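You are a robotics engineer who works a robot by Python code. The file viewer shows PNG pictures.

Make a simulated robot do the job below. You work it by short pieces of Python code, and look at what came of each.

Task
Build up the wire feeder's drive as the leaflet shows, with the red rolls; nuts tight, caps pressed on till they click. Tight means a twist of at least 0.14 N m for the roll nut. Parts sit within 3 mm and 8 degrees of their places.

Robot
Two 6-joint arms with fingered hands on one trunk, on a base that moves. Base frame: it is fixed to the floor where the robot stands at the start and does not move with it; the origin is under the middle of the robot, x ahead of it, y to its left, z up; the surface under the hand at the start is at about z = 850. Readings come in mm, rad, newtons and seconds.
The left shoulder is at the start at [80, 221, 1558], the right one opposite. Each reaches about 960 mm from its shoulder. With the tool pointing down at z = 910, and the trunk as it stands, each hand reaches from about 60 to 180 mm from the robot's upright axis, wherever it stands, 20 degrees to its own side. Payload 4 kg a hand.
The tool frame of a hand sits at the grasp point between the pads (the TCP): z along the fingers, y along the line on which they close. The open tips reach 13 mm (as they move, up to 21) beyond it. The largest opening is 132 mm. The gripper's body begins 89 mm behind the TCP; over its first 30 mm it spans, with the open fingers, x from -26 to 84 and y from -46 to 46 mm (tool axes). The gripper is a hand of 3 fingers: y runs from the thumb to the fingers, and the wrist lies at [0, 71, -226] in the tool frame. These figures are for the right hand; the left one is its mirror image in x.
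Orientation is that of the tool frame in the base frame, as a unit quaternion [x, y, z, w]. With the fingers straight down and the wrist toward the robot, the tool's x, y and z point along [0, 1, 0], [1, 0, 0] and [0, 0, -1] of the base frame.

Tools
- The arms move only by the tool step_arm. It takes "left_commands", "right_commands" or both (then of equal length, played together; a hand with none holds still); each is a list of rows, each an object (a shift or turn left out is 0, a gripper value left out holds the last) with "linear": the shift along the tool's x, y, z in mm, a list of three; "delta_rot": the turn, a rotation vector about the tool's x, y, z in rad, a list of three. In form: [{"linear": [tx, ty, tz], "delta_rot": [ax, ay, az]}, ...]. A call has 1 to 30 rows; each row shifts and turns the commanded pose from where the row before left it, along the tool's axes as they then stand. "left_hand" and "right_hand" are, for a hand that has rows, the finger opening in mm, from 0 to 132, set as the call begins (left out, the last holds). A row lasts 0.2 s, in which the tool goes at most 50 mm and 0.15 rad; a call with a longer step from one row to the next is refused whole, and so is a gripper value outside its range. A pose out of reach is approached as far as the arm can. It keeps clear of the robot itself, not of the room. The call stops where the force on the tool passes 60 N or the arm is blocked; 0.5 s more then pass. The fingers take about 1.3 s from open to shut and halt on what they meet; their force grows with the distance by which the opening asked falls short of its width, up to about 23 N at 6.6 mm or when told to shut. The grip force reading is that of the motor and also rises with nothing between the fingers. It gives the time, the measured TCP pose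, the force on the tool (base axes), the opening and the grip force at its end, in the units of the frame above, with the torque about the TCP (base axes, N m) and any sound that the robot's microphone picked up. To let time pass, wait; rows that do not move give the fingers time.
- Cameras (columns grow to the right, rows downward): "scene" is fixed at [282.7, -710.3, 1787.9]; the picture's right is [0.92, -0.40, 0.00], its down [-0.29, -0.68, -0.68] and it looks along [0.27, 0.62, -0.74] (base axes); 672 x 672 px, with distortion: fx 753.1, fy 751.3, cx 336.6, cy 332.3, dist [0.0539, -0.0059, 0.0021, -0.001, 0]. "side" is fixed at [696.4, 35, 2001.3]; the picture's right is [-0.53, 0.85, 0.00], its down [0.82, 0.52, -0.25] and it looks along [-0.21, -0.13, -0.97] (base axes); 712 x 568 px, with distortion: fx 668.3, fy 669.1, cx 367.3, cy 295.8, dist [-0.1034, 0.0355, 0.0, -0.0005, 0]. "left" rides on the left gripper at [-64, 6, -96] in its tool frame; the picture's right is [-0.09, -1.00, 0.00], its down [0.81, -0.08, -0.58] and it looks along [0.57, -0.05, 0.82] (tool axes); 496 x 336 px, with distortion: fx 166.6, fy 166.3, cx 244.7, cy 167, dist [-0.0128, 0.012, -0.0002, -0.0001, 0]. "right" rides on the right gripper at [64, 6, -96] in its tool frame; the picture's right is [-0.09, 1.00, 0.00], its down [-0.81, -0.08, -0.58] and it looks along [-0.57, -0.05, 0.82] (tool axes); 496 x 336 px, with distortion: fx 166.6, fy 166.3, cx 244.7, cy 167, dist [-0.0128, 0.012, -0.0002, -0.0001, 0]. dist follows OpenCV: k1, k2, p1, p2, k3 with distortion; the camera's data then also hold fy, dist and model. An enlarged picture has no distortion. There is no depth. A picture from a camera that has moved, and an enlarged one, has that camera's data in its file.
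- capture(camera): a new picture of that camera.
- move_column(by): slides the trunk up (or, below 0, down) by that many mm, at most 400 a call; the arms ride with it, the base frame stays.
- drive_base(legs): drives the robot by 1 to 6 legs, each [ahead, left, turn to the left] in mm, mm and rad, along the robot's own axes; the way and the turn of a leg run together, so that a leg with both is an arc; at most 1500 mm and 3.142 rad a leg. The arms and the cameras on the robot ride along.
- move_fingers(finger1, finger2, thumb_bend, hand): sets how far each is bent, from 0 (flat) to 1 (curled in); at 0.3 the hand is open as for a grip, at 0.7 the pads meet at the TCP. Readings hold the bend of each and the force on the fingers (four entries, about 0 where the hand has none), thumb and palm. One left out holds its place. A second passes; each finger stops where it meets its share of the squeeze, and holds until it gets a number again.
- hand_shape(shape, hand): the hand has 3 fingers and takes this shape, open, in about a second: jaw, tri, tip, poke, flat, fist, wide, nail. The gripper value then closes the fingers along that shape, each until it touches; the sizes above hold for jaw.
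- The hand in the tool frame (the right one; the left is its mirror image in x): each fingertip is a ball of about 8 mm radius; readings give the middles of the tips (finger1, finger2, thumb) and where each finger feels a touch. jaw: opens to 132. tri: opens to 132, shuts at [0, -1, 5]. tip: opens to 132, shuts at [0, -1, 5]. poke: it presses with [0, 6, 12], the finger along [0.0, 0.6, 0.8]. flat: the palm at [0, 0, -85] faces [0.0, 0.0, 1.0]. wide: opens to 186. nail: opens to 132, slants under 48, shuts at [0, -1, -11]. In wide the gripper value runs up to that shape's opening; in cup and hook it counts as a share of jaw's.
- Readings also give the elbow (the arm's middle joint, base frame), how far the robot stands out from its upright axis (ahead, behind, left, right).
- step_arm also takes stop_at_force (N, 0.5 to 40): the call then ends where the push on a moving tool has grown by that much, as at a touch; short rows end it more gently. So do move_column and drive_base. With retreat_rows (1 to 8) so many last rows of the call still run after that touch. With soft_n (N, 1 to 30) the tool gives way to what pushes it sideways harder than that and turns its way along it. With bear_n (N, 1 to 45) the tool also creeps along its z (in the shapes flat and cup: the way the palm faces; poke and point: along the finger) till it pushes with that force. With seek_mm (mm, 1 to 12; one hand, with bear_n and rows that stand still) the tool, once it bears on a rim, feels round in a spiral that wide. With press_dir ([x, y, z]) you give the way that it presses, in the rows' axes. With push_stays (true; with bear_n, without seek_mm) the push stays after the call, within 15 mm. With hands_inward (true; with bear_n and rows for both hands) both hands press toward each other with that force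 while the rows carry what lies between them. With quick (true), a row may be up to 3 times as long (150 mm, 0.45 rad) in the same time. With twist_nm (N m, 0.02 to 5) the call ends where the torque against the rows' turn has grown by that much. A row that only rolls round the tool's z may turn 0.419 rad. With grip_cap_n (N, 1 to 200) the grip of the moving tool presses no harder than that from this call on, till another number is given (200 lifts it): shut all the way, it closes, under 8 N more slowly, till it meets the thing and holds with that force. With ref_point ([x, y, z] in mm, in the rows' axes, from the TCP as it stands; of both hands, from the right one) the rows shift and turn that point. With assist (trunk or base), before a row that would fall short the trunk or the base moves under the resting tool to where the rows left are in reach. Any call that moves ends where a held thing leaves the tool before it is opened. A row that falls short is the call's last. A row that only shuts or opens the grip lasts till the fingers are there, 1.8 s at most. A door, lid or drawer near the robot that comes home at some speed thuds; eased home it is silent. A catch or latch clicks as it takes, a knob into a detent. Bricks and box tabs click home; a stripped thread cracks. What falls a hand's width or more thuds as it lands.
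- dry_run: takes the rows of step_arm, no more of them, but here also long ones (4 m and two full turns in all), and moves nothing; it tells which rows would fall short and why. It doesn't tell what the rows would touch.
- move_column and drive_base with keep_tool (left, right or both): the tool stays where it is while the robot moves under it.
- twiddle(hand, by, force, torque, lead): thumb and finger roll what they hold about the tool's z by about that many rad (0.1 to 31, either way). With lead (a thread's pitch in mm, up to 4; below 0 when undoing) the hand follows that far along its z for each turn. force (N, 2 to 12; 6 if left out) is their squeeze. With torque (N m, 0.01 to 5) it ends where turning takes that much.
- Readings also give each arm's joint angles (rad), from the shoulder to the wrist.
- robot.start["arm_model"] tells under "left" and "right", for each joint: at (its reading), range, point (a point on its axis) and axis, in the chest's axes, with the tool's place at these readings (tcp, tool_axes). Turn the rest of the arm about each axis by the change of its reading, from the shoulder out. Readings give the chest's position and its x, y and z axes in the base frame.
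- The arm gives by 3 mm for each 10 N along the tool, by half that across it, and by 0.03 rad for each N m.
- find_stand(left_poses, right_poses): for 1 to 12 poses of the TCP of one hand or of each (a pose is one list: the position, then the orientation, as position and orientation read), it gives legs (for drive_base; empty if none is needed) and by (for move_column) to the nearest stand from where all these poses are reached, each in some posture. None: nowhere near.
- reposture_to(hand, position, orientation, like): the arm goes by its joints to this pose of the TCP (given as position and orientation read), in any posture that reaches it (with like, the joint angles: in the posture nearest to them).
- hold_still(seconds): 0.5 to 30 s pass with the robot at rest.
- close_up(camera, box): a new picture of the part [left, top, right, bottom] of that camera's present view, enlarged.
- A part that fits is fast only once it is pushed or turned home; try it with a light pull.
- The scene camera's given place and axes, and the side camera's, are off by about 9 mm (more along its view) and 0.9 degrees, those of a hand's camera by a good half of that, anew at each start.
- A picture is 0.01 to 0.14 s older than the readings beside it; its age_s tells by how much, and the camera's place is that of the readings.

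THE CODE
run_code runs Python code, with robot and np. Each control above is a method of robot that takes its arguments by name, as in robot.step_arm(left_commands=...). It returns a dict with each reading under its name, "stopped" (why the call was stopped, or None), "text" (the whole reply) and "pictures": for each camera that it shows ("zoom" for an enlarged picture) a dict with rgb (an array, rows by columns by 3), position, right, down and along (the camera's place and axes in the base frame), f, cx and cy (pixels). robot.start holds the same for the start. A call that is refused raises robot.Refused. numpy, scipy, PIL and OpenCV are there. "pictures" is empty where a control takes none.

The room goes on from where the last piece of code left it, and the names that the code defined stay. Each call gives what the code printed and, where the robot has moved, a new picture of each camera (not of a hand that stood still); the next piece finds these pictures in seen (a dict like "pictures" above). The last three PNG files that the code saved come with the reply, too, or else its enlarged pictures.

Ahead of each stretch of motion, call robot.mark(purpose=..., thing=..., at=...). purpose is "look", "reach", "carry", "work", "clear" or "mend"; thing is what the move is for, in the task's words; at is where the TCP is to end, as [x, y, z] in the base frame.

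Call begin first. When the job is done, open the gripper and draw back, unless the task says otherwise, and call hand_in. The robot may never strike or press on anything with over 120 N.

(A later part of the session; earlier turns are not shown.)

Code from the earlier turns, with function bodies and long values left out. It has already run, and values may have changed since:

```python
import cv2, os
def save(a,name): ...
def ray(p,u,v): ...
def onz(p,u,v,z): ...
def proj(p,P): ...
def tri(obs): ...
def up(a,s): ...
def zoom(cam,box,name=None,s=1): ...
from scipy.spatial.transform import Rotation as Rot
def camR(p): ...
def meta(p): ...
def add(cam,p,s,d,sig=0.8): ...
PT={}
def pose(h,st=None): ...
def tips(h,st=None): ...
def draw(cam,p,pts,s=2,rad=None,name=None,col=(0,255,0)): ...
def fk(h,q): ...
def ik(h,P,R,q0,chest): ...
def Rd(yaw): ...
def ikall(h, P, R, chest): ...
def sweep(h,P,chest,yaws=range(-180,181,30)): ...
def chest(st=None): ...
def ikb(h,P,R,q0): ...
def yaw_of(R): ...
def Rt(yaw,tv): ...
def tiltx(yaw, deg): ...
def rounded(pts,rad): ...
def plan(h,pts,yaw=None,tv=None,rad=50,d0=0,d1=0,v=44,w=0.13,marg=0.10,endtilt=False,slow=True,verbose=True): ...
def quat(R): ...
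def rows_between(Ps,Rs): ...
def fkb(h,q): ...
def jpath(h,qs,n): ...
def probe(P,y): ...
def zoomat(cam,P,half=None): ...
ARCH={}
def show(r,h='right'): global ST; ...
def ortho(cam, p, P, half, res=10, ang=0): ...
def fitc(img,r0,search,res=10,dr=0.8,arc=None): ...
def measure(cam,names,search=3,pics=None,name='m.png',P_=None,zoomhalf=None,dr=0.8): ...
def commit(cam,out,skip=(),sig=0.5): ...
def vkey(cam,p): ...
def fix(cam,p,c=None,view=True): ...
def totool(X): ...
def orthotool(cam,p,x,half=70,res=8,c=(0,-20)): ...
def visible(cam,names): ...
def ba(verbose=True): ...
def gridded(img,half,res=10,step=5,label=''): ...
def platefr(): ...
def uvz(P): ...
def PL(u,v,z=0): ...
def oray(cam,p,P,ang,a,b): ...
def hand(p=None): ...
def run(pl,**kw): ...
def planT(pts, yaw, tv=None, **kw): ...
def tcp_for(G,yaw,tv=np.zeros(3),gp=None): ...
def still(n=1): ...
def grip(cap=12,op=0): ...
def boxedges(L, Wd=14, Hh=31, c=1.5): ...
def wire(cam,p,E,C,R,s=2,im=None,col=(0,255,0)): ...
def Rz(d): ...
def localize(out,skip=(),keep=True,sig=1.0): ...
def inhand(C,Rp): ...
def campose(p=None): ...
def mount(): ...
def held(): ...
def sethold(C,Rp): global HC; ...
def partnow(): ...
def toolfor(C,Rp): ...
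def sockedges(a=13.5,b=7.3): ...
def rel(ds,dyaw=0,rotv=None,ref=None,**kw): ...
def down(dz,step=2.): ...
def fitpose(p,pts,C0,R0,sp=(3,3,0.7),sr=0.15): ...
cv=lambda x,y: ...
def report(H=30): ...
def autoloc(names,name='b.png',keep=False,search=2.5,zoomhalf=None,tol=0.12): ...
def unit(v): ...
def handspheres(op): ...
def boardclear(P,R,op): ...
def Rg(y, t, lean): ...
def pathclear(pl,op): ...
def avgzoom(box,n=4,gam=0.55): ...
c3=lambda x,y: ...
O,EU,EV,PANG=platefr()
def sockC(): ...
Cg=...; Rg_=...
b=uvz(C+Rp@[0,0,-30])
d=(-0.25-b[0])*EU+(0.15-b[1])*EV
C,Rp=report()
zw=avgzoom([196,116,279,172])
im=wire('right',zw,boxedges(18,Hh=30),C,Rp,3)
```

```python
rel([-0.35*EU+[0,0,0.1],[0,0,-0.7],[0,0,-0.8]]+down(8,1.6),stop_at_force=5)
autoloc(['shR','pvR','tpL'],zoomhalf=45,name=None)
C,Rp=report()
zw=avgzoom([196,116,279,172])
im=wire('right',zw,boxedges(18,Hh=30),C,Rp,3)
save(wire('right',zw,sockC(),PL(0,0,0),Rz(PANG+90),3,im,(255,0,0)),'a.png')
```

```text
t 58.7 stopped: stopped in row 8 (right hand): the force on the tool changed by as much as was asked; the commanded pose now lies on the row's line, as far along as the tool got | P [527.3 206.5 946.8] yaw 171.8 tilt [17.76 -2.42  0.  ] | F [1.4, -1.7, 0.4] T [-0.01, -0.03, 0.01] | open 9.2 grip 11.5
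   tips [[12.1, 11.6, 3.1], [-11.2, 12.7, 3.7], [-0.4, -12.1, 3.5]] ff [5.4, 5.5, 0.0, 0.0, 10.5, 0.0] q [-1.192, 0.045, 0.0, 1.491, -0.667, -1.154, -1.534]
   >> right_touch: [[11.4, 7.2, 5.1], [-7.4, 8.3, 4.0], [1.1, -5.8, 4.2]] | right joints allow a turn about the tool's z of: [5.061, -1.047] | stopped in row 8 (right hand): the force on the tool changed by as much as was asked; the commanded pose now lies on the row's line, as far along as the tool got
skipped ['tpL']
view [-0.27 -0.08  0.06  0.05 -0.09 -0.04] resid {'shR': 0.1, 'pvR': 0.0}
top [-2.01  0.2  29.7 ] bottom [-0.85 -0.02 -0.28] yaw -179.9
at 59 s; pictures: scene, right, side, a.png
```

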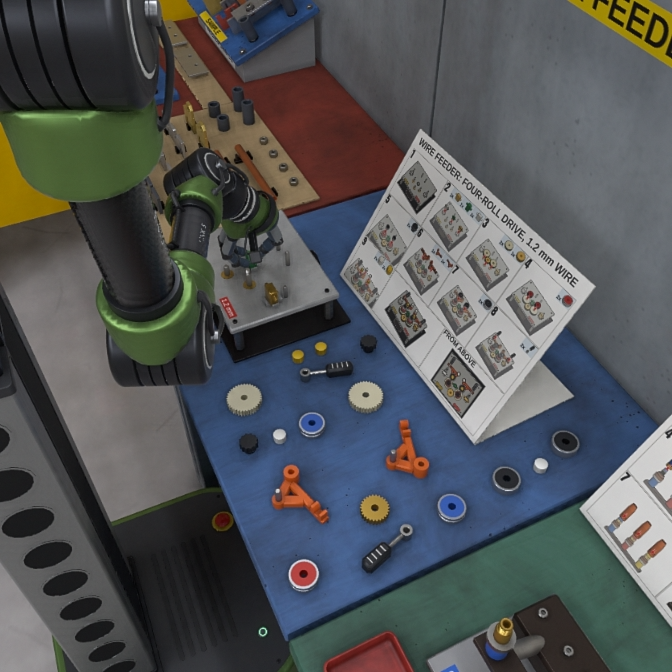

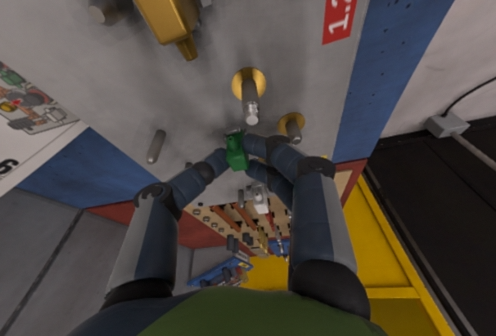

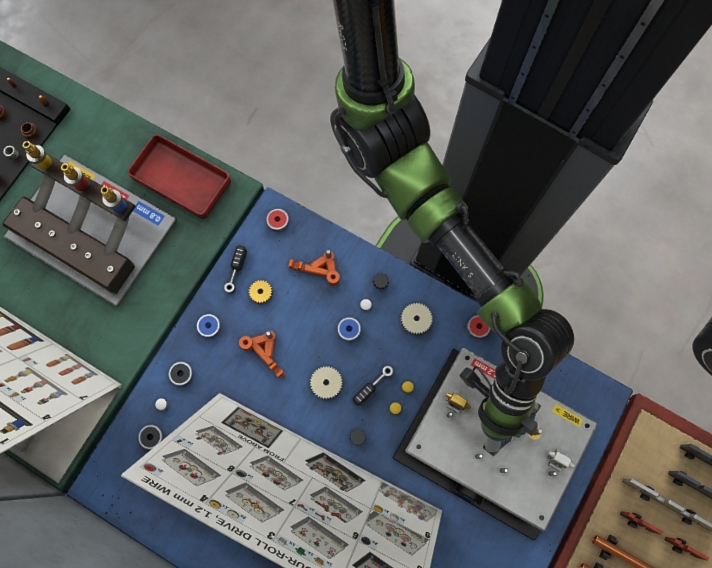

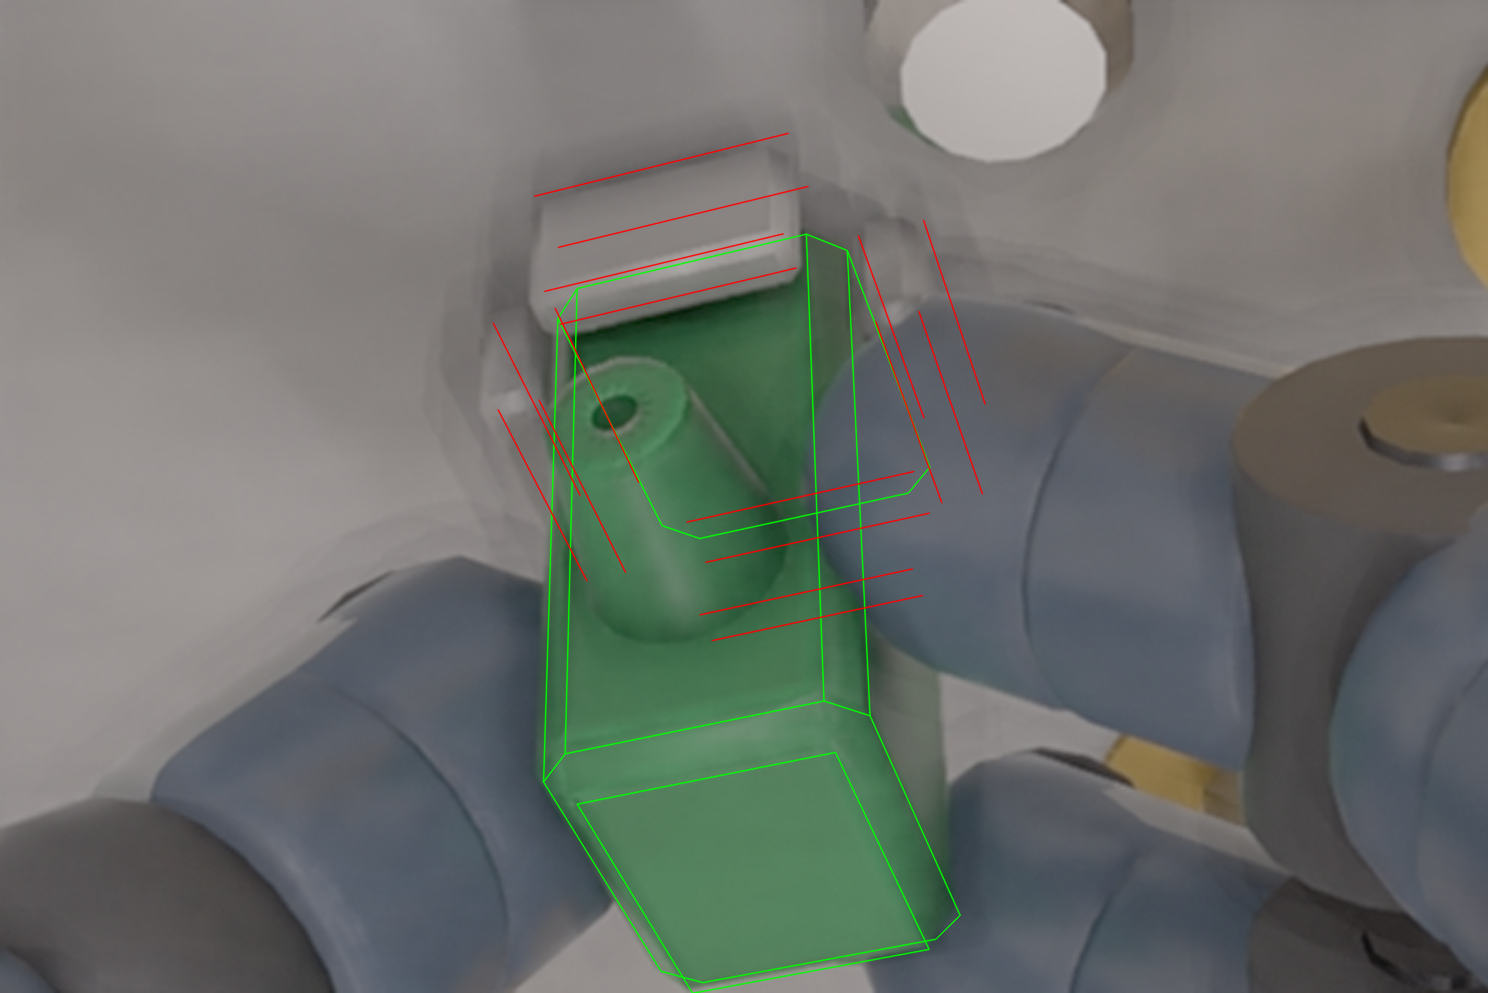

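```python
for n in ['pin','g1','red1','blk1','nut1','yc1']:
    pass
def radial(n,cam='side',z=None,half=32):
    P=PT[n].copy();img=ortho(cam,ARCH[cam,n],P,half,10);return gridded(img,half,label=n)
save(np.vstack([np.hstack([radial(n,c) for n in ['pin','g1']]) for c in ('side',)]+[np.hstack([radial(n,'side') for n in ['nut1','red1']])]),'a.png')
# obstacles in plate coordinates: ('c',u,v,r,z0,z1) cylinders, ('b',u,v,hu,hv,z0,z1,ang) boxes
OB={}
for s,nm in ((-1,'L'),(1,'R')):
    OB['sh'+nm]=('c',40*s,-20,4.7,0,35.7);OB['pv'+nm]=('c',22*s,58,3.8,0,30.7);OB['tp'+nm]=('c',92*s,24,3.8,0,23.7)
    OB['gd'+nm]=('b',92*s,0,13,7,0,30,0);OB['nz'+nm]=('b',92*s,0,22,3.3,18.5,25.5,0);OB['sk'+nm]=('b',92*s,0,10,14.5,0,8,0);OB['sk2'+nm]=('b',92*s,0,16.5,6,0,6,0)
OB['gdC']=('b',0,0,9,7,0,30,0);OB['nzC']=('b',0,0,18,3.3,18.5,25.5,0);OB['skC']=('b',0,0,6,10.5,0,6,0);OB['skC2']=('b',0,0,12.5,6,0,6,0);OB['pinP']=('c',0,-44.6,4.7,0,19.6)
def obclear(P,R,op,skip=()):
    S=handspheres(op)[:36];C=P+S[:,:3]@R.T-O;C=np.stack([C@EU,C@EV,C[:,2]],1);best=(99,'')
    for n,o in OB.items():
        if n in skip: continue
        if o[0]=='c':
            dr=np.maximum(np.hypot(C[:,0]-o[1],C[:,1]-o[2])-o[3],0);z0,z1=o[4:6]
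        else:
            a=np.radians(o[7]);du,dv=C[:,0]-o[1],C[:,1]-o[2];x=du*np.cos(a)+dv*np.sin(a);y=-du*np.sin(a)+dv*np.cos(a)
            dr=np.hypot(np.maximum(abs(x)-o[3],0),np.maximum(abs(y)-o[4],0));z0,z1=o[5:7]
        dz=np.maximum(np.maximum(z0-C[:,2],C[:,2]-z1),0);d=(np.hypot(dr,dz)-S[:,3]).min()
        if d<best[0]: best=(round(float(d),1),n)
    return best
def ycen(Rr):  # opening and the part's centre (tool y) for a round part of radius Rr
    yf=np.sqrt((Rr+7.3)**2-12.2**2);yt=Rr+7.6;op=yf+yt-16.5+1.5
    return op,(yt-yf)/2-0.75
def yawscan(u,v,zball,Rr,yaws,hov=25,extra=8,skip=()):
    op,yc=ycen(Rr)
    for y in yaws:
        R=Rd(y);P=PL(u,v,zball)-R@[0,yc,4.5]
        c=min(obclear(P+[0,0,h],R,o,skip) for h in (0,6,12,20) for o in (op,op+extra))
        b=ikall('right',P+[0,0,hov],R,chest()[0])
        print(y,c,None if b is None else (round(b[1],2),b[2]),end=' | ')
    print()
print(ycen(21),ycen(27.5),ycen(20),ycen(13.5),ycen(9.5))
print('pinion');yawscan(0,-44.6,10,21,[95,100,105,135,140,145,150,215,220,225,-100,-96,-90],hov=22)
OB['pinion']=('c',0,-44.6,21,0,13)
print('gearL');yawscan(-40,-20,10,27.5,range(130,215,10),hov=40)
print('gearR');yawscan(40,-20,10,27.5,range(150,235,10),hov=40)
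```

```text
(np.float64(39.1352697264), np.float64(0.7823651368000046)) (np.float64(52.69140991120206), np.float64(0.5042950443989724)) (np.float64(37.02232585156459), np.float64(0.8388370742177056)) (np.float64(22.94636459299157), np.float64(1.3768177035042157)) (np.float64(13.64989177438473), np.float64(2.025054112807636))
pinion
95 (0.4, 'shL') (np.float64(-0.09), 5) | 100 (4.1, 'shL') (np.float64(-0.07), 5) | 105 (0.3, 'shR') (np.float64(-0.05), 5) | 135 (-5.4, 'shR') (np.float64(0.15), 5) | 140 (-1.4, 'shR') (np.float64(0.2), 5) | 145 (1.0, 'nzC') (np.float64(0.24), 5) | 150 (-2.7, 'nzC') (np.float64(0.29), 5) | 215 (-2.0, 'nzC') (np.float64(0.61), 0) | 220 (1.7, 'shL') (np.float64(0.52), 6) | 225 (-2.2, 'shL') (np.float64(0.41), 6) | -100 (1.1, 'shL') (np.float64(0.2), 6) | -96 (4.1, 'shL') (np.float64(0.3), 6) | -90 (-0.3, 'shR') (np.float64(0.44), 6) | 
gearL
130 (-8.6, 'gdC') (np.float64(0.14), 5) | 140 (-5.3, 'nzC') (np.float64(0.22), 5) | 150 (-0.9, 'nzC') (np.float64(0.31), 5) | 160 (4.5, 'nzC') (np.float64(0.4), 5) | 170 (7.2, 'pinion') (np.float64(0.5), 5) | 180 (1.0, 'pinion') (np.float64(0.58), 0) | 190 (-5.2, 'pinion') (np.float64(0.59), 0) | 200 (-8.4, 'pinion') (np.float64(0.6), 0) | 210 (-8.4, 'pinion') (np.float64(0.62), 0) | 
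gearR
150 (-8.4, 'pinion') (np.float64(0.27), 5) | 160 (-8.4, 'pinion') (np.float64(0.38), 5) | 170 (-7.6, 'pinion') (np.float64(0.48), 5) | 180 (-1.5, 'pinion') (np.float64(0.59), 5) | 190 (4.7, 'pinion') (np.float64(0.65), 0) | 200 (6.8, 'nzC') (np.float64(0.67), 0) | 210 (1.2, 'nzC') (np.float64(0.6), 6) | 220 (-3.7, 'nzC') (np.float64(0.38), 6) | 230 (-7.9, 'nzC') (np.float64(0.15), 6) |
at 59 s; pictures: a.png
```

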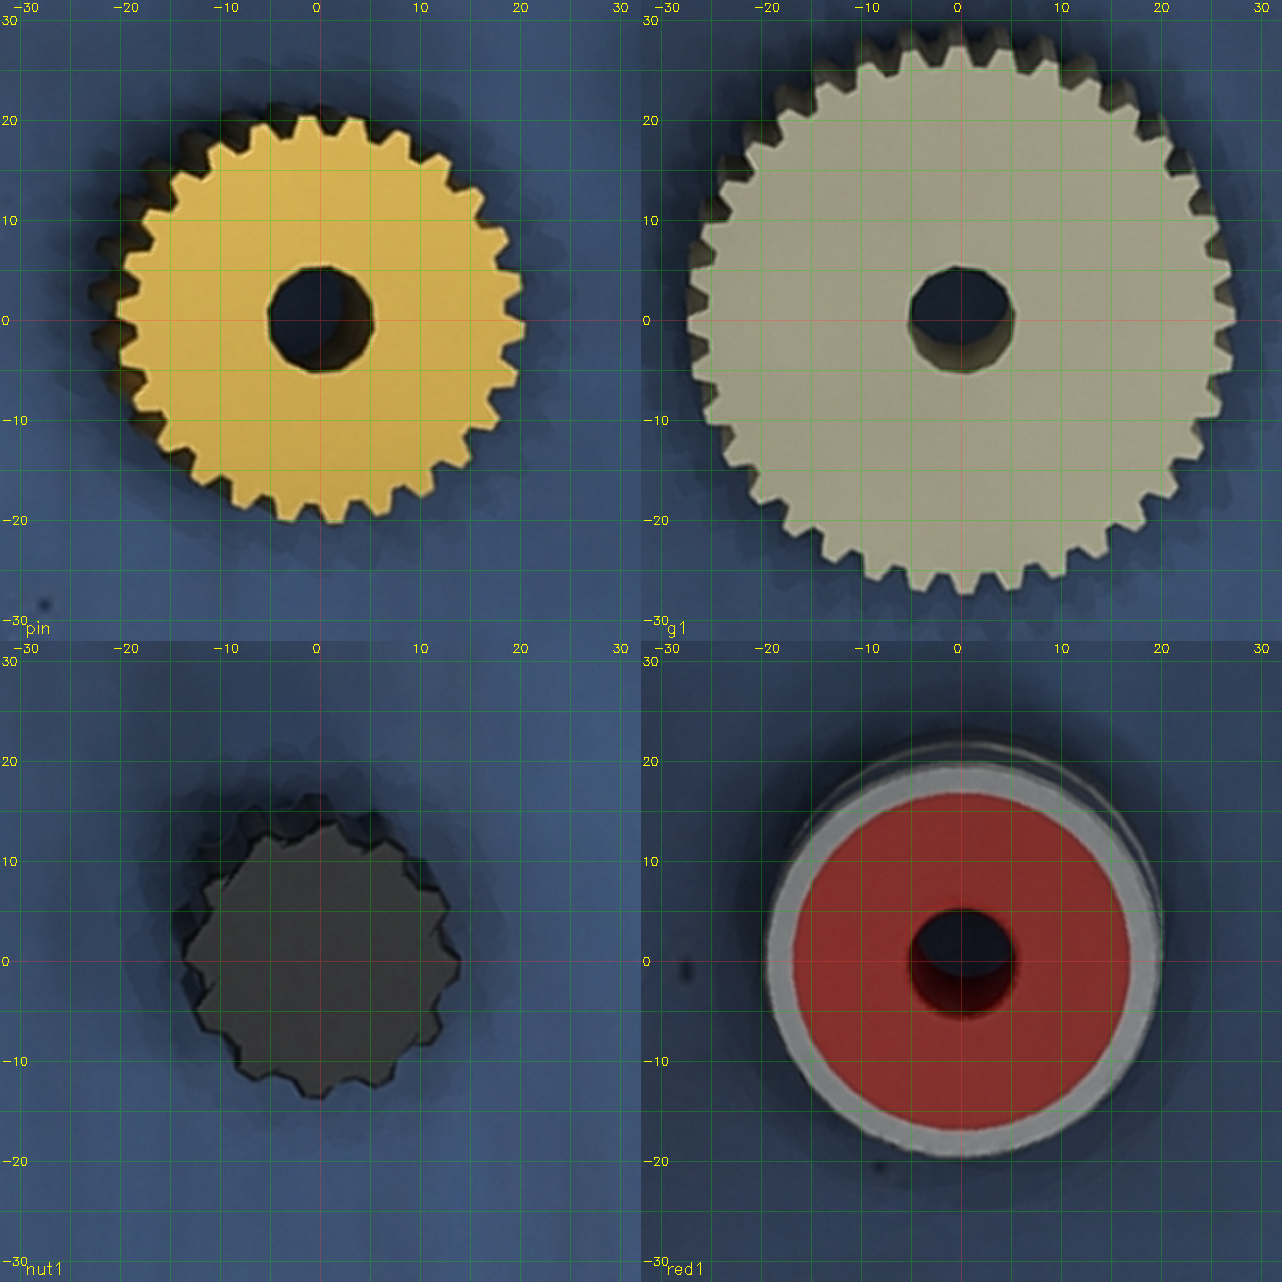

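```python
ZT=852.2
def dirv(a): a=np.radians(a);return np.array([np.cos(a),np.sin(a),0])
TOB={}
for n,r_ in dict(red1=20,red2=20,blue1=20,blue2=20,blk1=20,blk2=20,g1=27.5,g2=27.5,pin=20.5,yc1=9.5,yc2=9.5,wc1=9.5,wc2=9.5,nut1=14,nut2=14).items(): TOB[n]=[(PT[n][0],PT[n][1],r_,PT[n][2])]
for n,a in (('eye1',-12),('eye2',-162.5)):
    TOB[n]=[(*PT[n][:2],8.5,868)]+[(*(PT[n]+dirv(a)*t)[:2],3.5,866) for t in (14,21,28)]+[(*(PT[n]+dirv(a)*t)[:2],10,871) for t in (43,52,61,70)]
for n,a,sg in (('aA',-74,-1),('aB',75,1)):
    pv,pn=PT[n+'_piv'],PT[n+'_pin'];o=dirv(a+90*sg)*8
    TOB[n]=[(*pv[:2],11,874),(*pn[:2],9,864),(*pn[:2],4.5,888)]+[(*(pv+o+dirv(a)*t)[:2],7,863) for t in (12,22,32,42,52)]+[(*(pv+o+dirv(a)*t)[:2],8,874) for t in (60,70,79)]+[(*((pv+pn)/2)[:2],7,863),(*((pv+o+dirv(a)*40+pn)/2)[:2],7,863)]
def tclear(P,R,op,skip=()):
    S=handspheres(op);C=P+S[:,:3]@R.T;best=(99,'')
    for n,l in TOB.items():
        if n in skip: continue
        for x,y,r_,zt in l:
            d=(np.hypot(np.maximum(np.hypot(C[:,0]-x,C[:,1]-y)-r_,0),np.maximum(C[:,2]-zt,0))-S[:,3]).min()
            if d<best[0]: best=(round(float(d),1),n)
    D=C-O;du=np.maximum(abs(D@EU)-122,0);dv=np.maximum(abs(D@EV-7.5)-94,0)
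    d=(np.sqrt(du**2+dv**2+np.maximum(D[:,2],0)**2)-S[:,3]).min()
    if d<best[0]: best=(round(float(d),1),'plate')
    for k,(d,_) in enumerate(boardclear(P,R,op)):
        if d<best[0]: best=(d,'leaflet%d'%k)
    return best
def pickscan(n,zball,Rr,yaws,extra=16):
    op,yc=ycen(Rr)
    for y in yaws:
        R=Rd(y);P=np.r_[PT[n][:2],zball]-R@[0,yc,4.5]
        c=min(tclear(P+[0,0,h],R,op+extra,(n,)) for h in (0,8,20,50))
        b=ikall('right',P+[0,0,30],R,chest()[0]);el=None if b is None else (fk('right',b[0])[2][3]).round()[:2]
        print('  ',y,c,None if b is None else (round(float(b[1]),2),b[2],el))
pickscan('pin',ZT+9.3,20.4,[70,90,110,130,150,165])
yawscan(0,-44.6,10,20.4,[216,218,220,222],hov=22,extra=6)
def hoverplan(n,y,zball,Rr,hov=35,lift=48,via=None,**kw):
    op,yc=ycen(Rr);R=Rd(y);T=np.r_[PT[n][:2],zball]-R@[0,yc,4.5];H0=hand()[0]
    pts=[H0+[0,0,lift]]+(via or [])+[T+[0,0,hov+45],T+[0,0,hov]]
    return T,planT(pts,y,d0=30,d1=30,**kw)
for y in (90,150):
    T,pl=hoverplan('pin',y,ZT+9.3,20.4,via=[[545,20,995]]);print(robot.dry_run(right_commands=pl['rows']+[dict(linear=[0,0,35])])['text'].split('\n')[0])
```

```text
70 (1.2, 'eye2') (0.31, 5, array([   5., -224.]))
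   90 (2.8, 'eye2') (0.52, 5, array([ -17., -227.]))
   110 (-2.4, 'eye2') (0.74, 1, array([ -39., -228.]))
   130 (0.8, 'eye2') (0.68, 1, array([ -59., -222.]))
   150 (9.8, 'aA') (0.52, 6, array([ -71., -206.]))
   165 (12.8, 'aA') (-0.02, 6, array([ -73., -191.]))
216 (-1.3, 'nzC') (np.float64(0.6), 6) | 218 (-1.0, 'pinion') (np.float64(0.56), 6) | 220 (-1.0, 'pinion') (np.float64(0.52), 6) | 222 (-1.0, 'pinion') (np.float64(0.47), 6) | 
plan right: 15 rows, L 552, tilt max 0 deg, worst margin (np.float64(0.36), 5, 8), ik err 0.0, q end [-0.08 -0.35  0.    1.76 -0.69 -1.5  -1.41]
every row is in reach
plan right: 15 rows, L 552, tilt max 0 deg, worst margin (np.float64(0.47), 6, 12), ik err 0.0, q end [ 0.09 -0.5   0.    1.85 -0.41 -0.74 -2.49]
every row is in reach
at 59 s; pictures: scene, side
```

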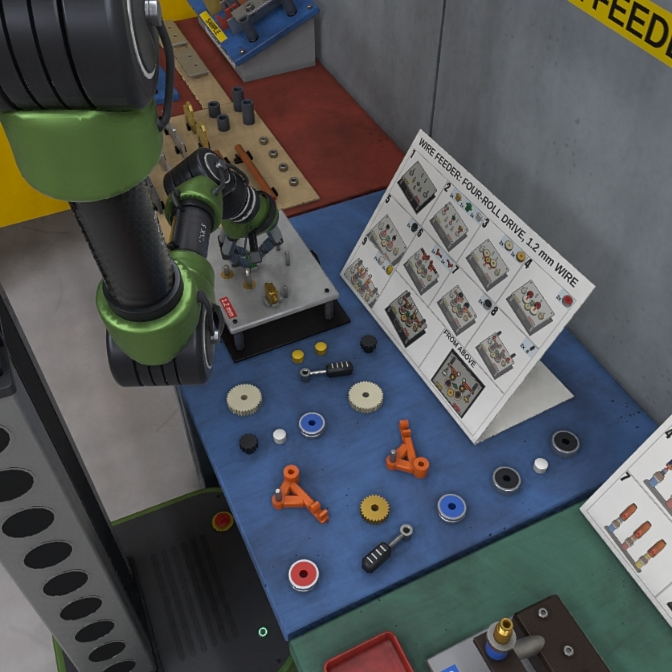

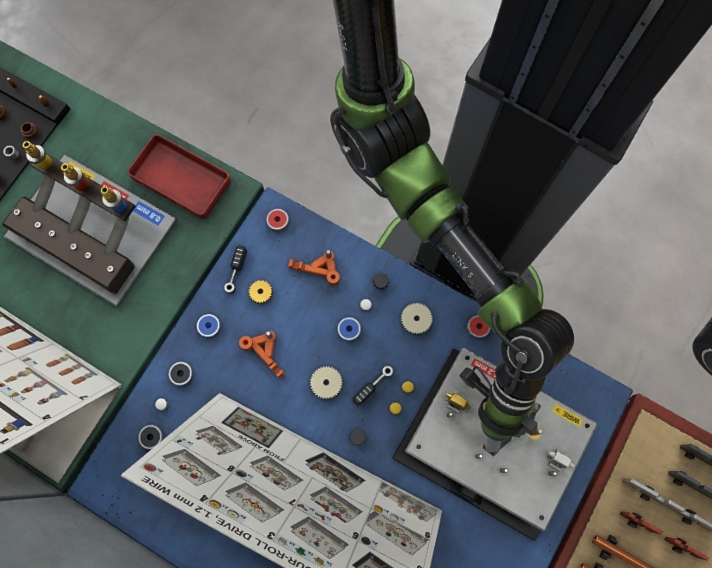

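```python
def leave(pl,op,thing,nxt,T):
    H0=hand()[0]
    robot.mark(purpose='clear',thing=thing,at=list(H0+[0,0,40]))
    t=robot.dry_run(right_commands=pl['rows'][:30])['text'].split('\n')[0]
    if 'short' in t: raise Exception(t)
    show(robot.step_arm(right_commands=still(1),right_hand=op))
    robot.mark(purpose='reach',thing=nxt,at=list(T))
    return run(pl)
Tp,pl=hoverplan('pin',148,ZT+9.3,20.4,via=[[545,20,995]])
leave(pl,21,'green wire guide','small yellow gear',Tp)
p=zoomat('side',PL(0,0,20));save(wire('side',p,boxedges(18,Hh=30),PL(0,0,30),Rz(PANG+90),2),'a.png')
m0=measure('right',['pin','eye2','blue2','aB_piv','aA_piv','blue1','red2','g2','aA_pin','aB_pin'],4,name='b.png',dr=0.3,zoomhalf=50)
```

```text
plan right: 15 rows, L 552, tilt max 0 deg, worst margin (np.float64(0.51), 3, 8), ik err 0.0, q end [ 0.08 -0.5   0.    1.85 -0.44 -0.76 -2.43]
t 59.9 stopped: None | P [526.9 206.8 946.7] yaw 171.9 tilt [17.88 -2.17  0.  ] | F [0.2, -0.3, -0.6] T [-0.01, 0.03, 0.05] | open 19.7 grip 0.0
   tips [[11.9, 18.1, 4.8], [-12.0, 17.8, 5.1], [0.2, -18.8, 5.3]] ff [0.0, 0.1, 0.1, 0.0, 0.0, 0.1] q [-1.192, 0.045, 0.0, 1.491, -0.667, -1.152, -1.532]
   >> right joints allow a turn about the tool's z of: [5.061, -1.047]
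t 64.1 stopped: None | P [ 536.1 -269.1  895.4] yaw 148.3 tilt [0.29 0.42 0.  ] | F [-0.4, 0.2, 0.4] T [-0.03, 0.02, 0.0] | open 20.1 grip 0.1
   tips [[11.9, 18.1, 4.8], [-12.0, 17.8, 5.1], [0.2, -18.8, 5.3]] ff [0.1, 0.0, 0.1, 0.1, 0.1, 0.1] q [0.073, -0.504, 0.0, 1.841, -0.443, -0.756, -2.424]
   >> right joints allow a turn about the tool's z of: [1.92, -0.175]
at 64 s; pictures: scene, right, side, a.png, b.png
```

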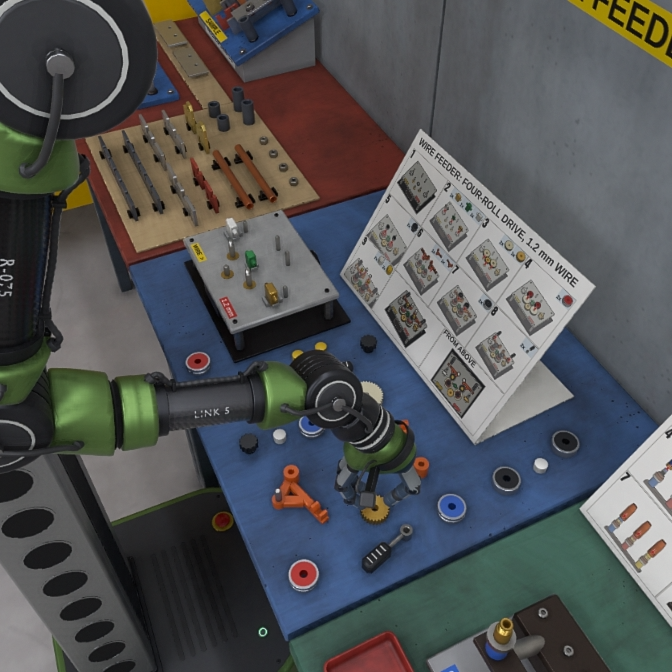

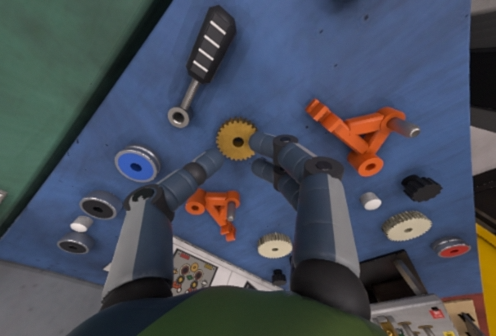

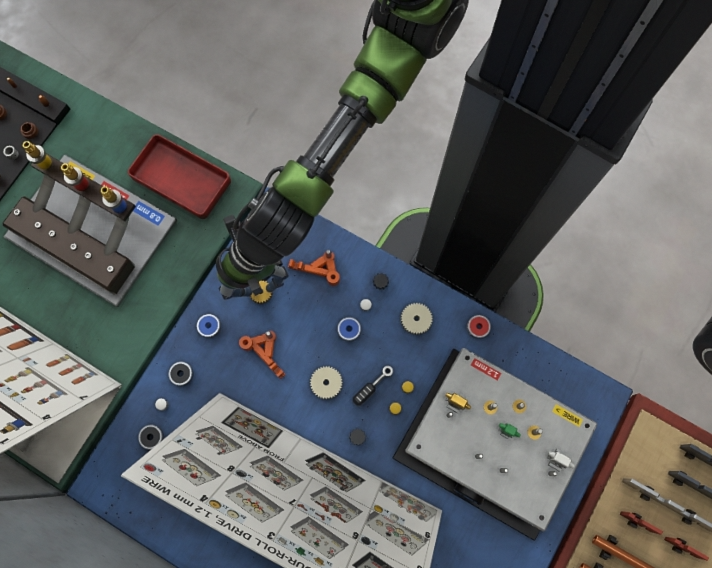

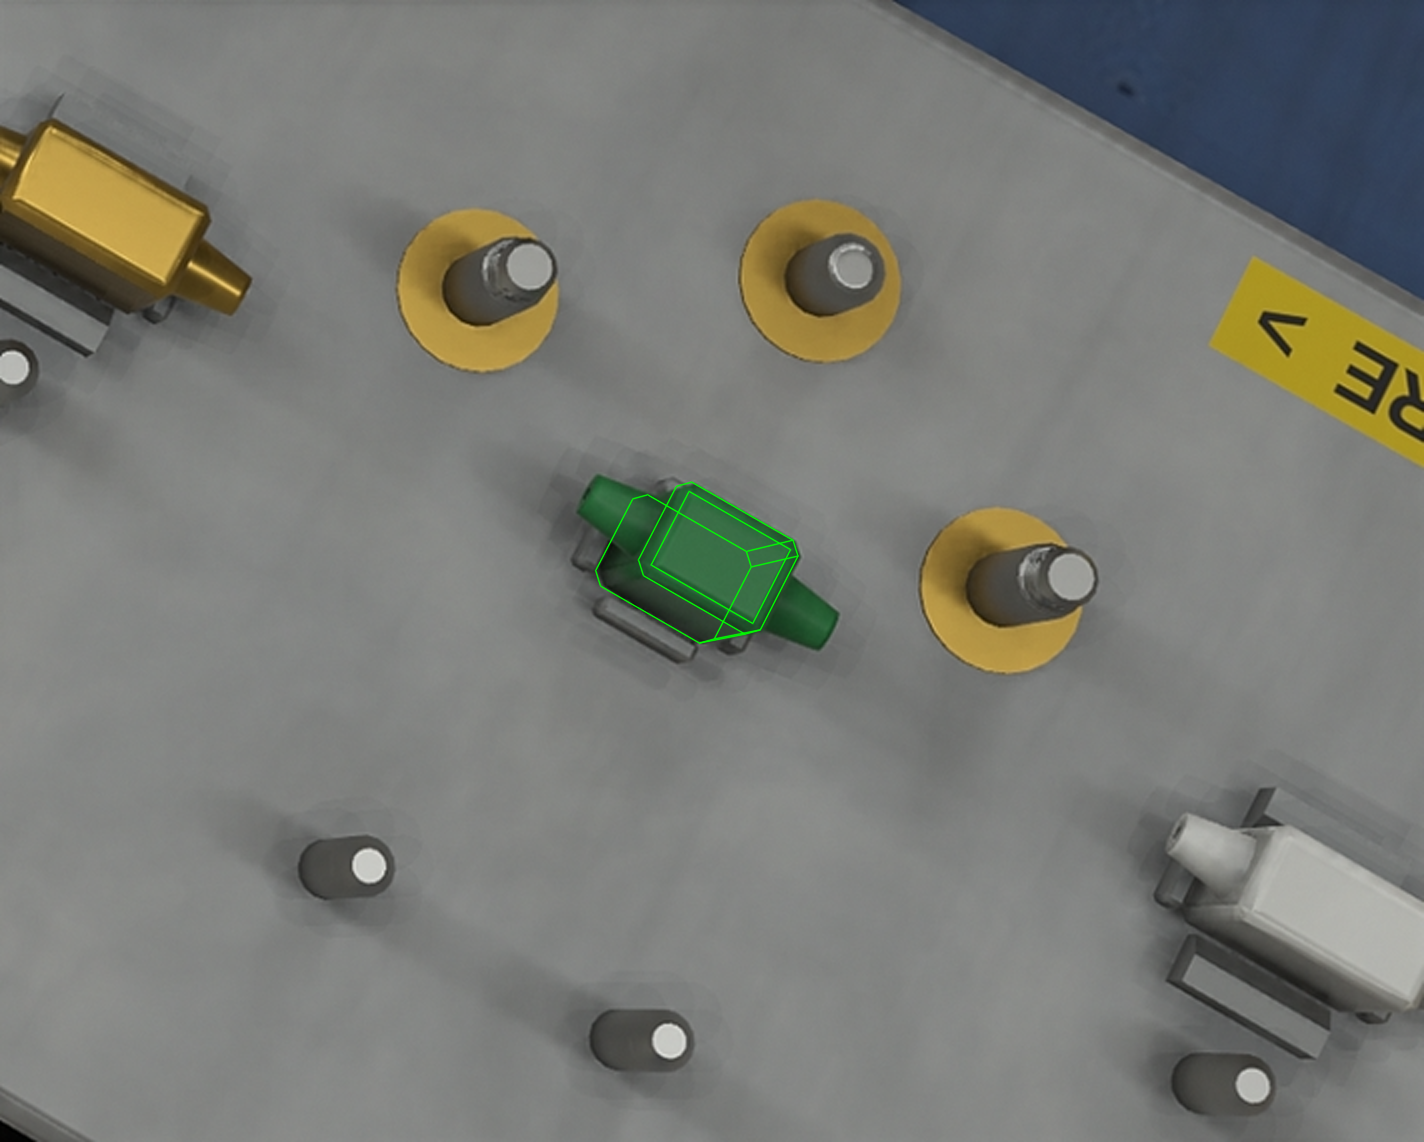

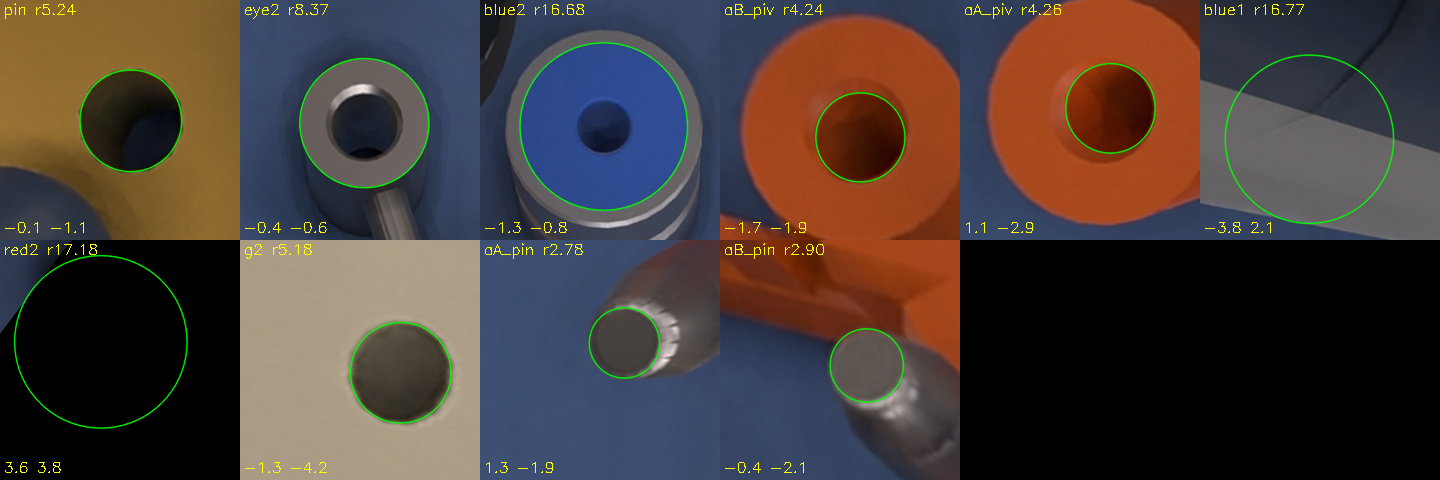

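```python
commit('right',{k:m0[k] for k in ['pin','eye2','blue2','aB_piv','aA_piv','g2']},sig=1.0)
ba();O,EU,EV,PANG=platefr();ZT=PT['g1'][2]-12;print(ZT,hand()[0],pose('right')[0])
def descend(n,y,zball,Rr,extra=16,thing='',**kw):
    op,yc=ycen(Rr);R=Rd(y);T=np.r_[PT[n][:2],zball]-R@[0,yc,4.5]
    robot.mark(purpose='reach',thing=thing,at=list(T))
    run(planT([T+[0,0,15],T],y,d1=12,v=14),right_hand=op+extra,**kw);return T
Tp=descend('pin',148,ZT+9.3,20.4,thing='small yellow gear',stop_at_force=3)
autoloc(['pin','eye2','blue2','aB_piv','aA_piv','g2'],zoomhalf=55,search=3)
print(hand()[0],Tp)
```

```text
rms 0.72 right [  6.29   2.13 -12.66  -2.1   -2.04   2.59] shR [506.62 165.79 957.9 ]
  view [ 526.4  156.6 1075.7] [ 0.47 -0.09  0.74 -0.05 -0.26  0.07]
  view [ 509.9  117.6 1031.8] [ 0.15 -0.28 -0.56  0.08 -0.6   0.48]
  view [ 497.6 -320.2  990.4] [ 0.39  0.75 -1.06 -1.49  0.7   0.1 ]
  sd right cam [0.27 0.4  0.53 0.77 0.84 0.9 ] sd shR [0.23 0.28 0.59]
851.9314167897604 [ 535.59 -268.1   895.82] [ 536.1 -269.1  895.4]
plan right: 3 rows, L 30, tilt max 0 deg, worst margin (np.float64(0.6), 6, 0), ik err 0.0, q end [ 0.07 -0.47  0.    1.73 -0.49 -0.68 -2.36]
t 65.7 stopped: None | P [ 539.4 -268.2  865.5] yaw 148.1 tilt [ 0.21 -0.14  0.  ] | F [0.3, 0.5, -0.6] T [-0.01, -0.01, -0.03] | open 53.7 grip 0.0
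   tips [[11.7, 35.2, 5.2], [-11.3, 34.9, 5.5], [0.1, -36.2, 4.0]] ff [0.0, 0.0, 0.1, 0.1, 0.1, 0.0] q [0.068, -0.473, 0.0, 1.733, -0.497, -0.682, -2.354]
   >> right joints allow a turn about the tool's z of: [2.443, -0.175]
view [ 0.78 -0.01  0.31 -0.47  0.26  0.77] resid {'pin': 0.5, 'eye2': 0.1, 'blue2': 0.1, 'aB_piv': 0.1, 'aA_piv': 0.4, 'g2': 0.2}
[ 538.03 -268.09  867.17] [ 536.13 -268.22  865.73]
at 66 s; pictures: scene, right, side, b.png
```

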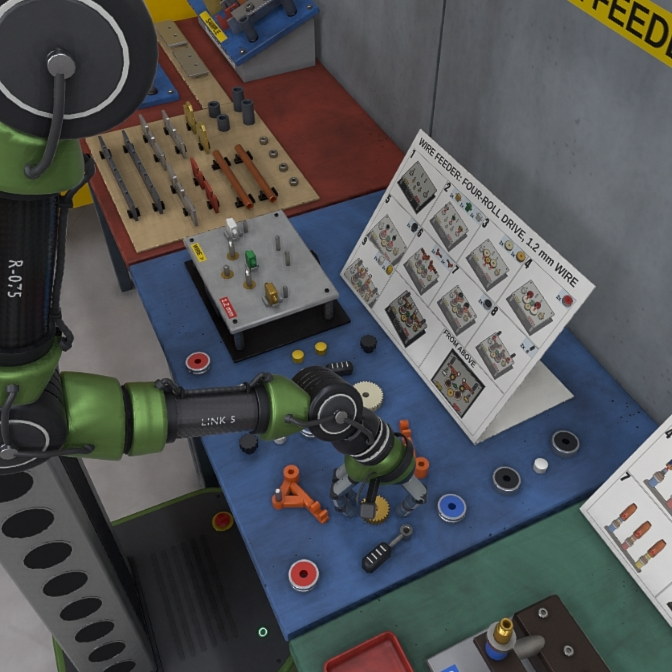

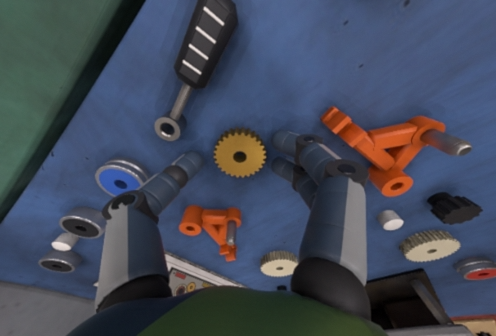

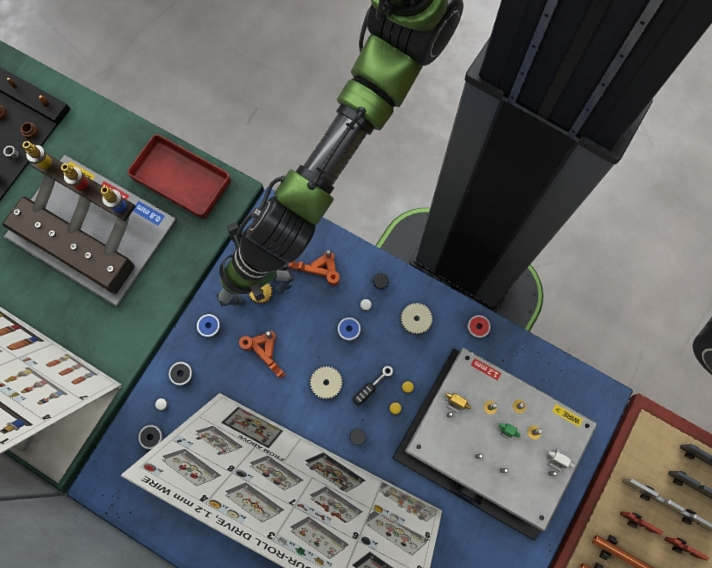

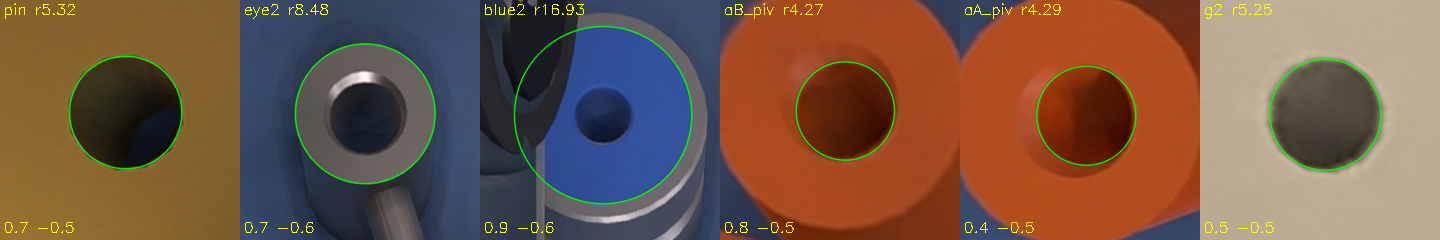

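```python
rel([[-1.7,0,-1.2],[0,0,-0.8],[0,0,-0.6]],stop_at_force=2)
autoloc(['pin','eye2','aB_piv','aA_piv','g2'],zoomhalf=55,search=3,name=None)
print(hand()[0],Tp)
```

```text
t 66.5 stopped: None | P [ 536.5 -268.3  864.3] yaw 148.1 tilt [ 0.11 -0.2   0.  ] | F [0.0, -0.7, 1.8] T [0.0, 0.04, 0.01] | open 53.7 grip 0.1
   tips [[11.7, 35.2, 5.2], [-11.3, 34.9, 5.5], [0.1, -36.2, 4.0]] ff [0.5, 0.2, 0.0, 0.1, 0.4, 0.1] q [0.068, -0.476, 0.0, 1.728, -0.501, -0.675, -2.351]
   >> right_touch: [[12.5, 34.7, 12.8], -, [1.1, -38.2, 13.4]] | right joints allow a turn about the tool's z of: [2.443, -0.175]
view [ 0.41  1.38  0.01 -0.83  0.37  0.54] resid {'pin': 0.4, 'eye2': 0.1, 'aB_piv': 0.1, 'aA_piv': 0.5, 'g2': 0.1}
[ 535.72 -268.06  865.25] [ 536.13 -268.22  865.73]
at 67 s; pictures: scene, side, 788_zoom.png, 790_zoom.png, 792_zoom.png
```

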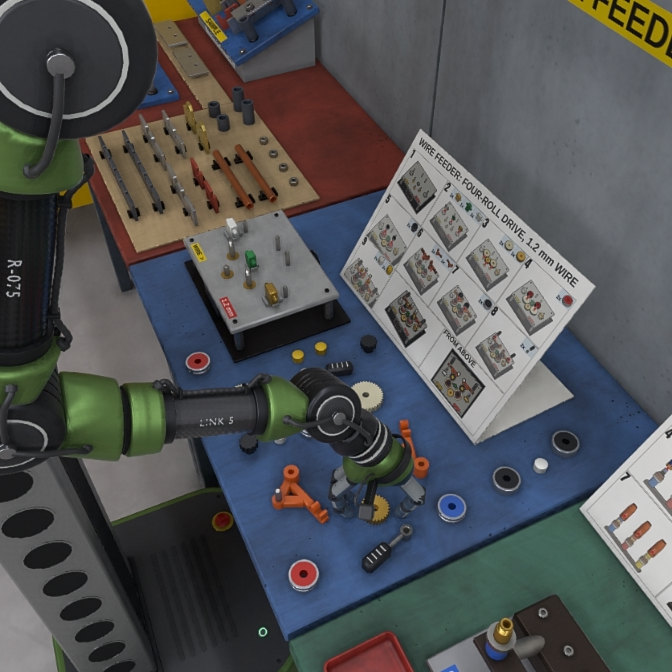

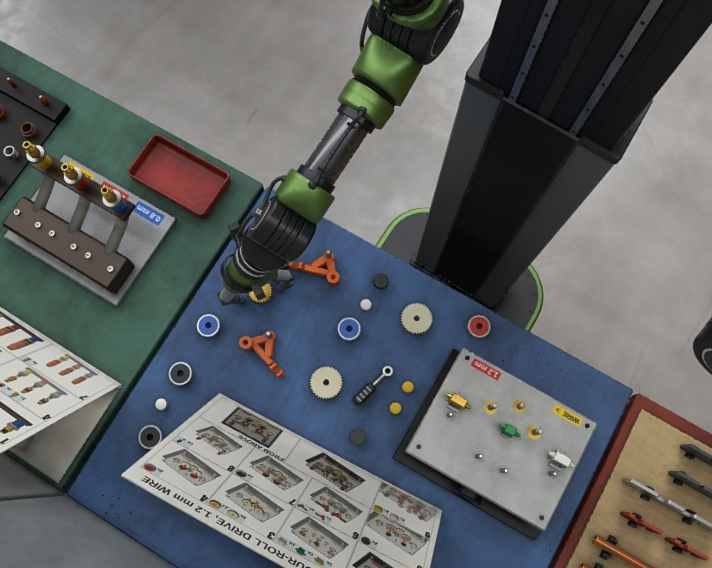

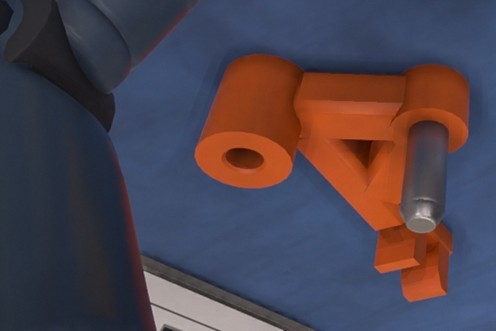

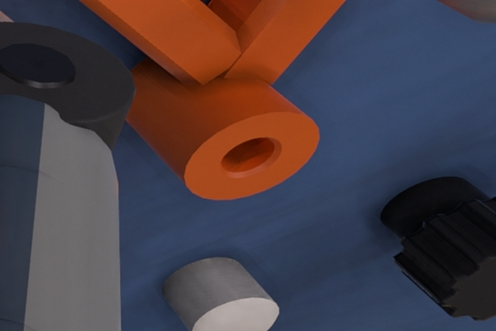

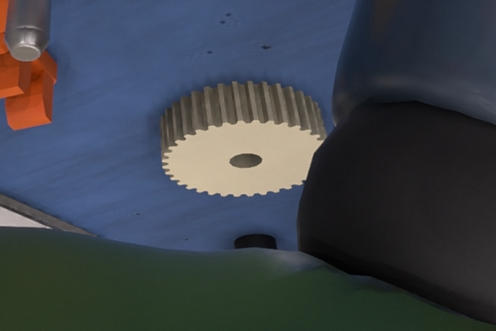

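```python
def circ(r,z=0,n=48,c=(0,0)):
    t=np.linspace(0,2*np.pi,n+1);P=np.stack([c[0]+r*np.cos(t),c[1]+r*np.sin(t),np.full(n+1,float(z))],1);return np.stack([P[:-1],P[1:]],1)
def planeview(p,C,Rp,half,res=10):
    q=fix('right',p);n=int(2*half*res)+1;g=(np.arange(n)-(n-1)/2)/res
    X=C+g[None,:,None]*Rp[:,0]-g[:,None,None]*Rp[:,1];uv=proj(q,X)-.5
    return cv2.remap(p['rgb'],uv[...,0].astype(np.float32),uv[...,1].astype(np.float32),cv2.INTER_CUBIC)
def refit(C,Rp,r,search=2.5,circles=(),name='h.png',half=None,usedepth=False,dr=0.3,arc=None):
    """centre of a circle of radius r on the held part's top face; the plane is kept"""
    p=zoomat('right',C,half or 50);hf=max([r]+[c[0] for c in circles])+search+2
    img=planeview(p,C,Rp,hf);dx,dy,rr=fitc(img,r,search,dr=dr,arc=arc)
    C2=C+dx*Rp[:,0]-dy*Rp[:,1]
    cp,_=campose(p)
    if usedepth: C2=cp+(C2-cp)*r/rr
    print('held: shift %.2f %.2f  r %.2f (%.2f)'%(dx,-dy,rr,r))
    if name:
        p['rgb']=(255*(p['rgb']/255)**0.7).astype(np.uint8)
        save(wire('right',p,np.concatenate([circ(r)]+[circ(*c) for c in circles]),C2,Rp,2),name)
    return C2
def carry(u,v,ztop,yaw,thing,lift=60,via=None,zfly=None,rad=50,**kw):
    c,r=held();R=Rd(yaw)
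    # keep the part's top level
    nz=R@r[:,2];ax=np.cross(nz,[0,0,1.]);R=Rot.from_rotvec(ax).as_matrix()@R
    T=PL(u,v,ztop)-R@c;y,tv=yaw_of(R);y+=360*round((yaw-y)/360);H0=hand()[0]
    zf=zfly or T[2]+25
    pts=[H0+[0,0,lift]]+(via or [])+[np.r_[T[:2],zf],T]
    pl=planT(pts,y,tv,d0=30,d1=min(40,zf-T[2]+15),rad=rad,**kw)
    robot.mark(purpose='carry',thing=thing,at=list(T));return pl
grip(12)
autoloc(['eye2','aB_piv','aA_piv','g2'],zoomhalf=55,search=3,name=None)
C=refit(PT['pin'].copy(),np.eye(3),5.33,3.5,[(20.4,),(20.4,-12)],name='a.png');sethold(C,np.eye(3));print(held()[0])
del TOB['pin']
pl=carry(0,-44.6,19.6+12+6,220,'small yellow gear',lift=70,via=[[470,40,985]],zfly=985)
print(pl['Ps'])
run(pl)
m0=measure('right',['sFR','sBR','sFL','sBL','shR','shL','pvR','pvL','tpR','tpL'],4,name='b.png',dr=0.3)
C,Rp=partnow();C=refit(C,Rp,5.33,2,[(20.4,),(20.4,-12)],name='c.png');sethold(C,Rp)
```

```text
t 67.4 stopped: None | P [ 536.7 -268.4  864.6] yaw 148.1 tilt [ 0.11 -0.2   0.  ] | F [0.0, -0.8, 1.8] T [-0.05, -0.07, 0.03] | open 35.4 grip 0.0
   tips [[12.5, 26.9, 4.7], [-12.2, 24.6, 5.1], [0.6, -26.3, 4.3]] ff [0.0, 0.0, 0.0, 0.1, 2.0, 0.1] q [0.068, -0.476, 0.0, 1.728, -0.503, -0.674, -2.349]
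   >> right_touch: [-, -, [1.3, -28.5, 13.1]] | right joints allow a turn about the tool's z of: [2.443, -0.175]
view [ 0.36  1.32  0.02 -0.77  0.58  0.6 ] resid {'eye2': 0.0, 'aB_piv': 0.1, 'aA_piv': 0.4, 'g2': 0.2}
held: shift -0.01 0.06  r 5.32 (5.33)
[-0.11  0.68  1.7 ]
plan right: 15 rows, L 557, tilt max 0 deg, worst margin (np.float64(0.47), 6, 12), ik err 0.0, q end [-1.24  0.05  0.    1.56 -0.39 -1.02 -2.49]
[[ 536.7  -268.4   864.6 ]
 [ 536.7  -268.4   883.88]
 [ 535.78 -264.09  917.9 ]
 [ 528.32 -229.24  940.51]
 [ 519.34 -187.27  947.62]
 [ 510.34 -145.24  954.37]
 [ 501.35 -103.2   961.12]
 [ 492.36  -61.17  967.86]
 [ 483.36  -19.14  974.61]
 [ 475.82   23.28  980.55]
 [ 473.34   66.57  983.64]
 [ 475.53  110.01  984.07]
 [ 478.48  153.42  984.07]
 [ 480.93  189.38  981.75]
 [ 481.99  204.97  971.59]
 [ 481.99  204.97  960.41]]
t 71.8 stopped: None | P [485.3 206.2 958.5] yaw 219.7 tilt [0.2  0.16 0.  ] | F [0.8, 0.1, -0.4] T [0.03, 0.02, -0.02] | open 30.3 grip 11.9
   tips [[12.0, 22.7, 5.3], [-11.9, 22.9, 5.5], [-0.1, -23.9, 2.9]] ff [5.2, 6.7, 0.1, 0.1, 11.7, 0.0] q [-1.244, 0.049, 0.0, 1.557, -0.403, -1.019, -2.478]
   >> right_touch: [[8.3, 17.8, 4.9], [-8.5, 17.6, 5.7], [0.5, -17.6, 3.9]] | right joints allow a turn about the tool's z of: [1.745, -0.349]
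held: shift -0.74 0.14  r 5.36 (5.33)
at 72 s; pictures: scene, right, side, a.png, b.png, c.png
```

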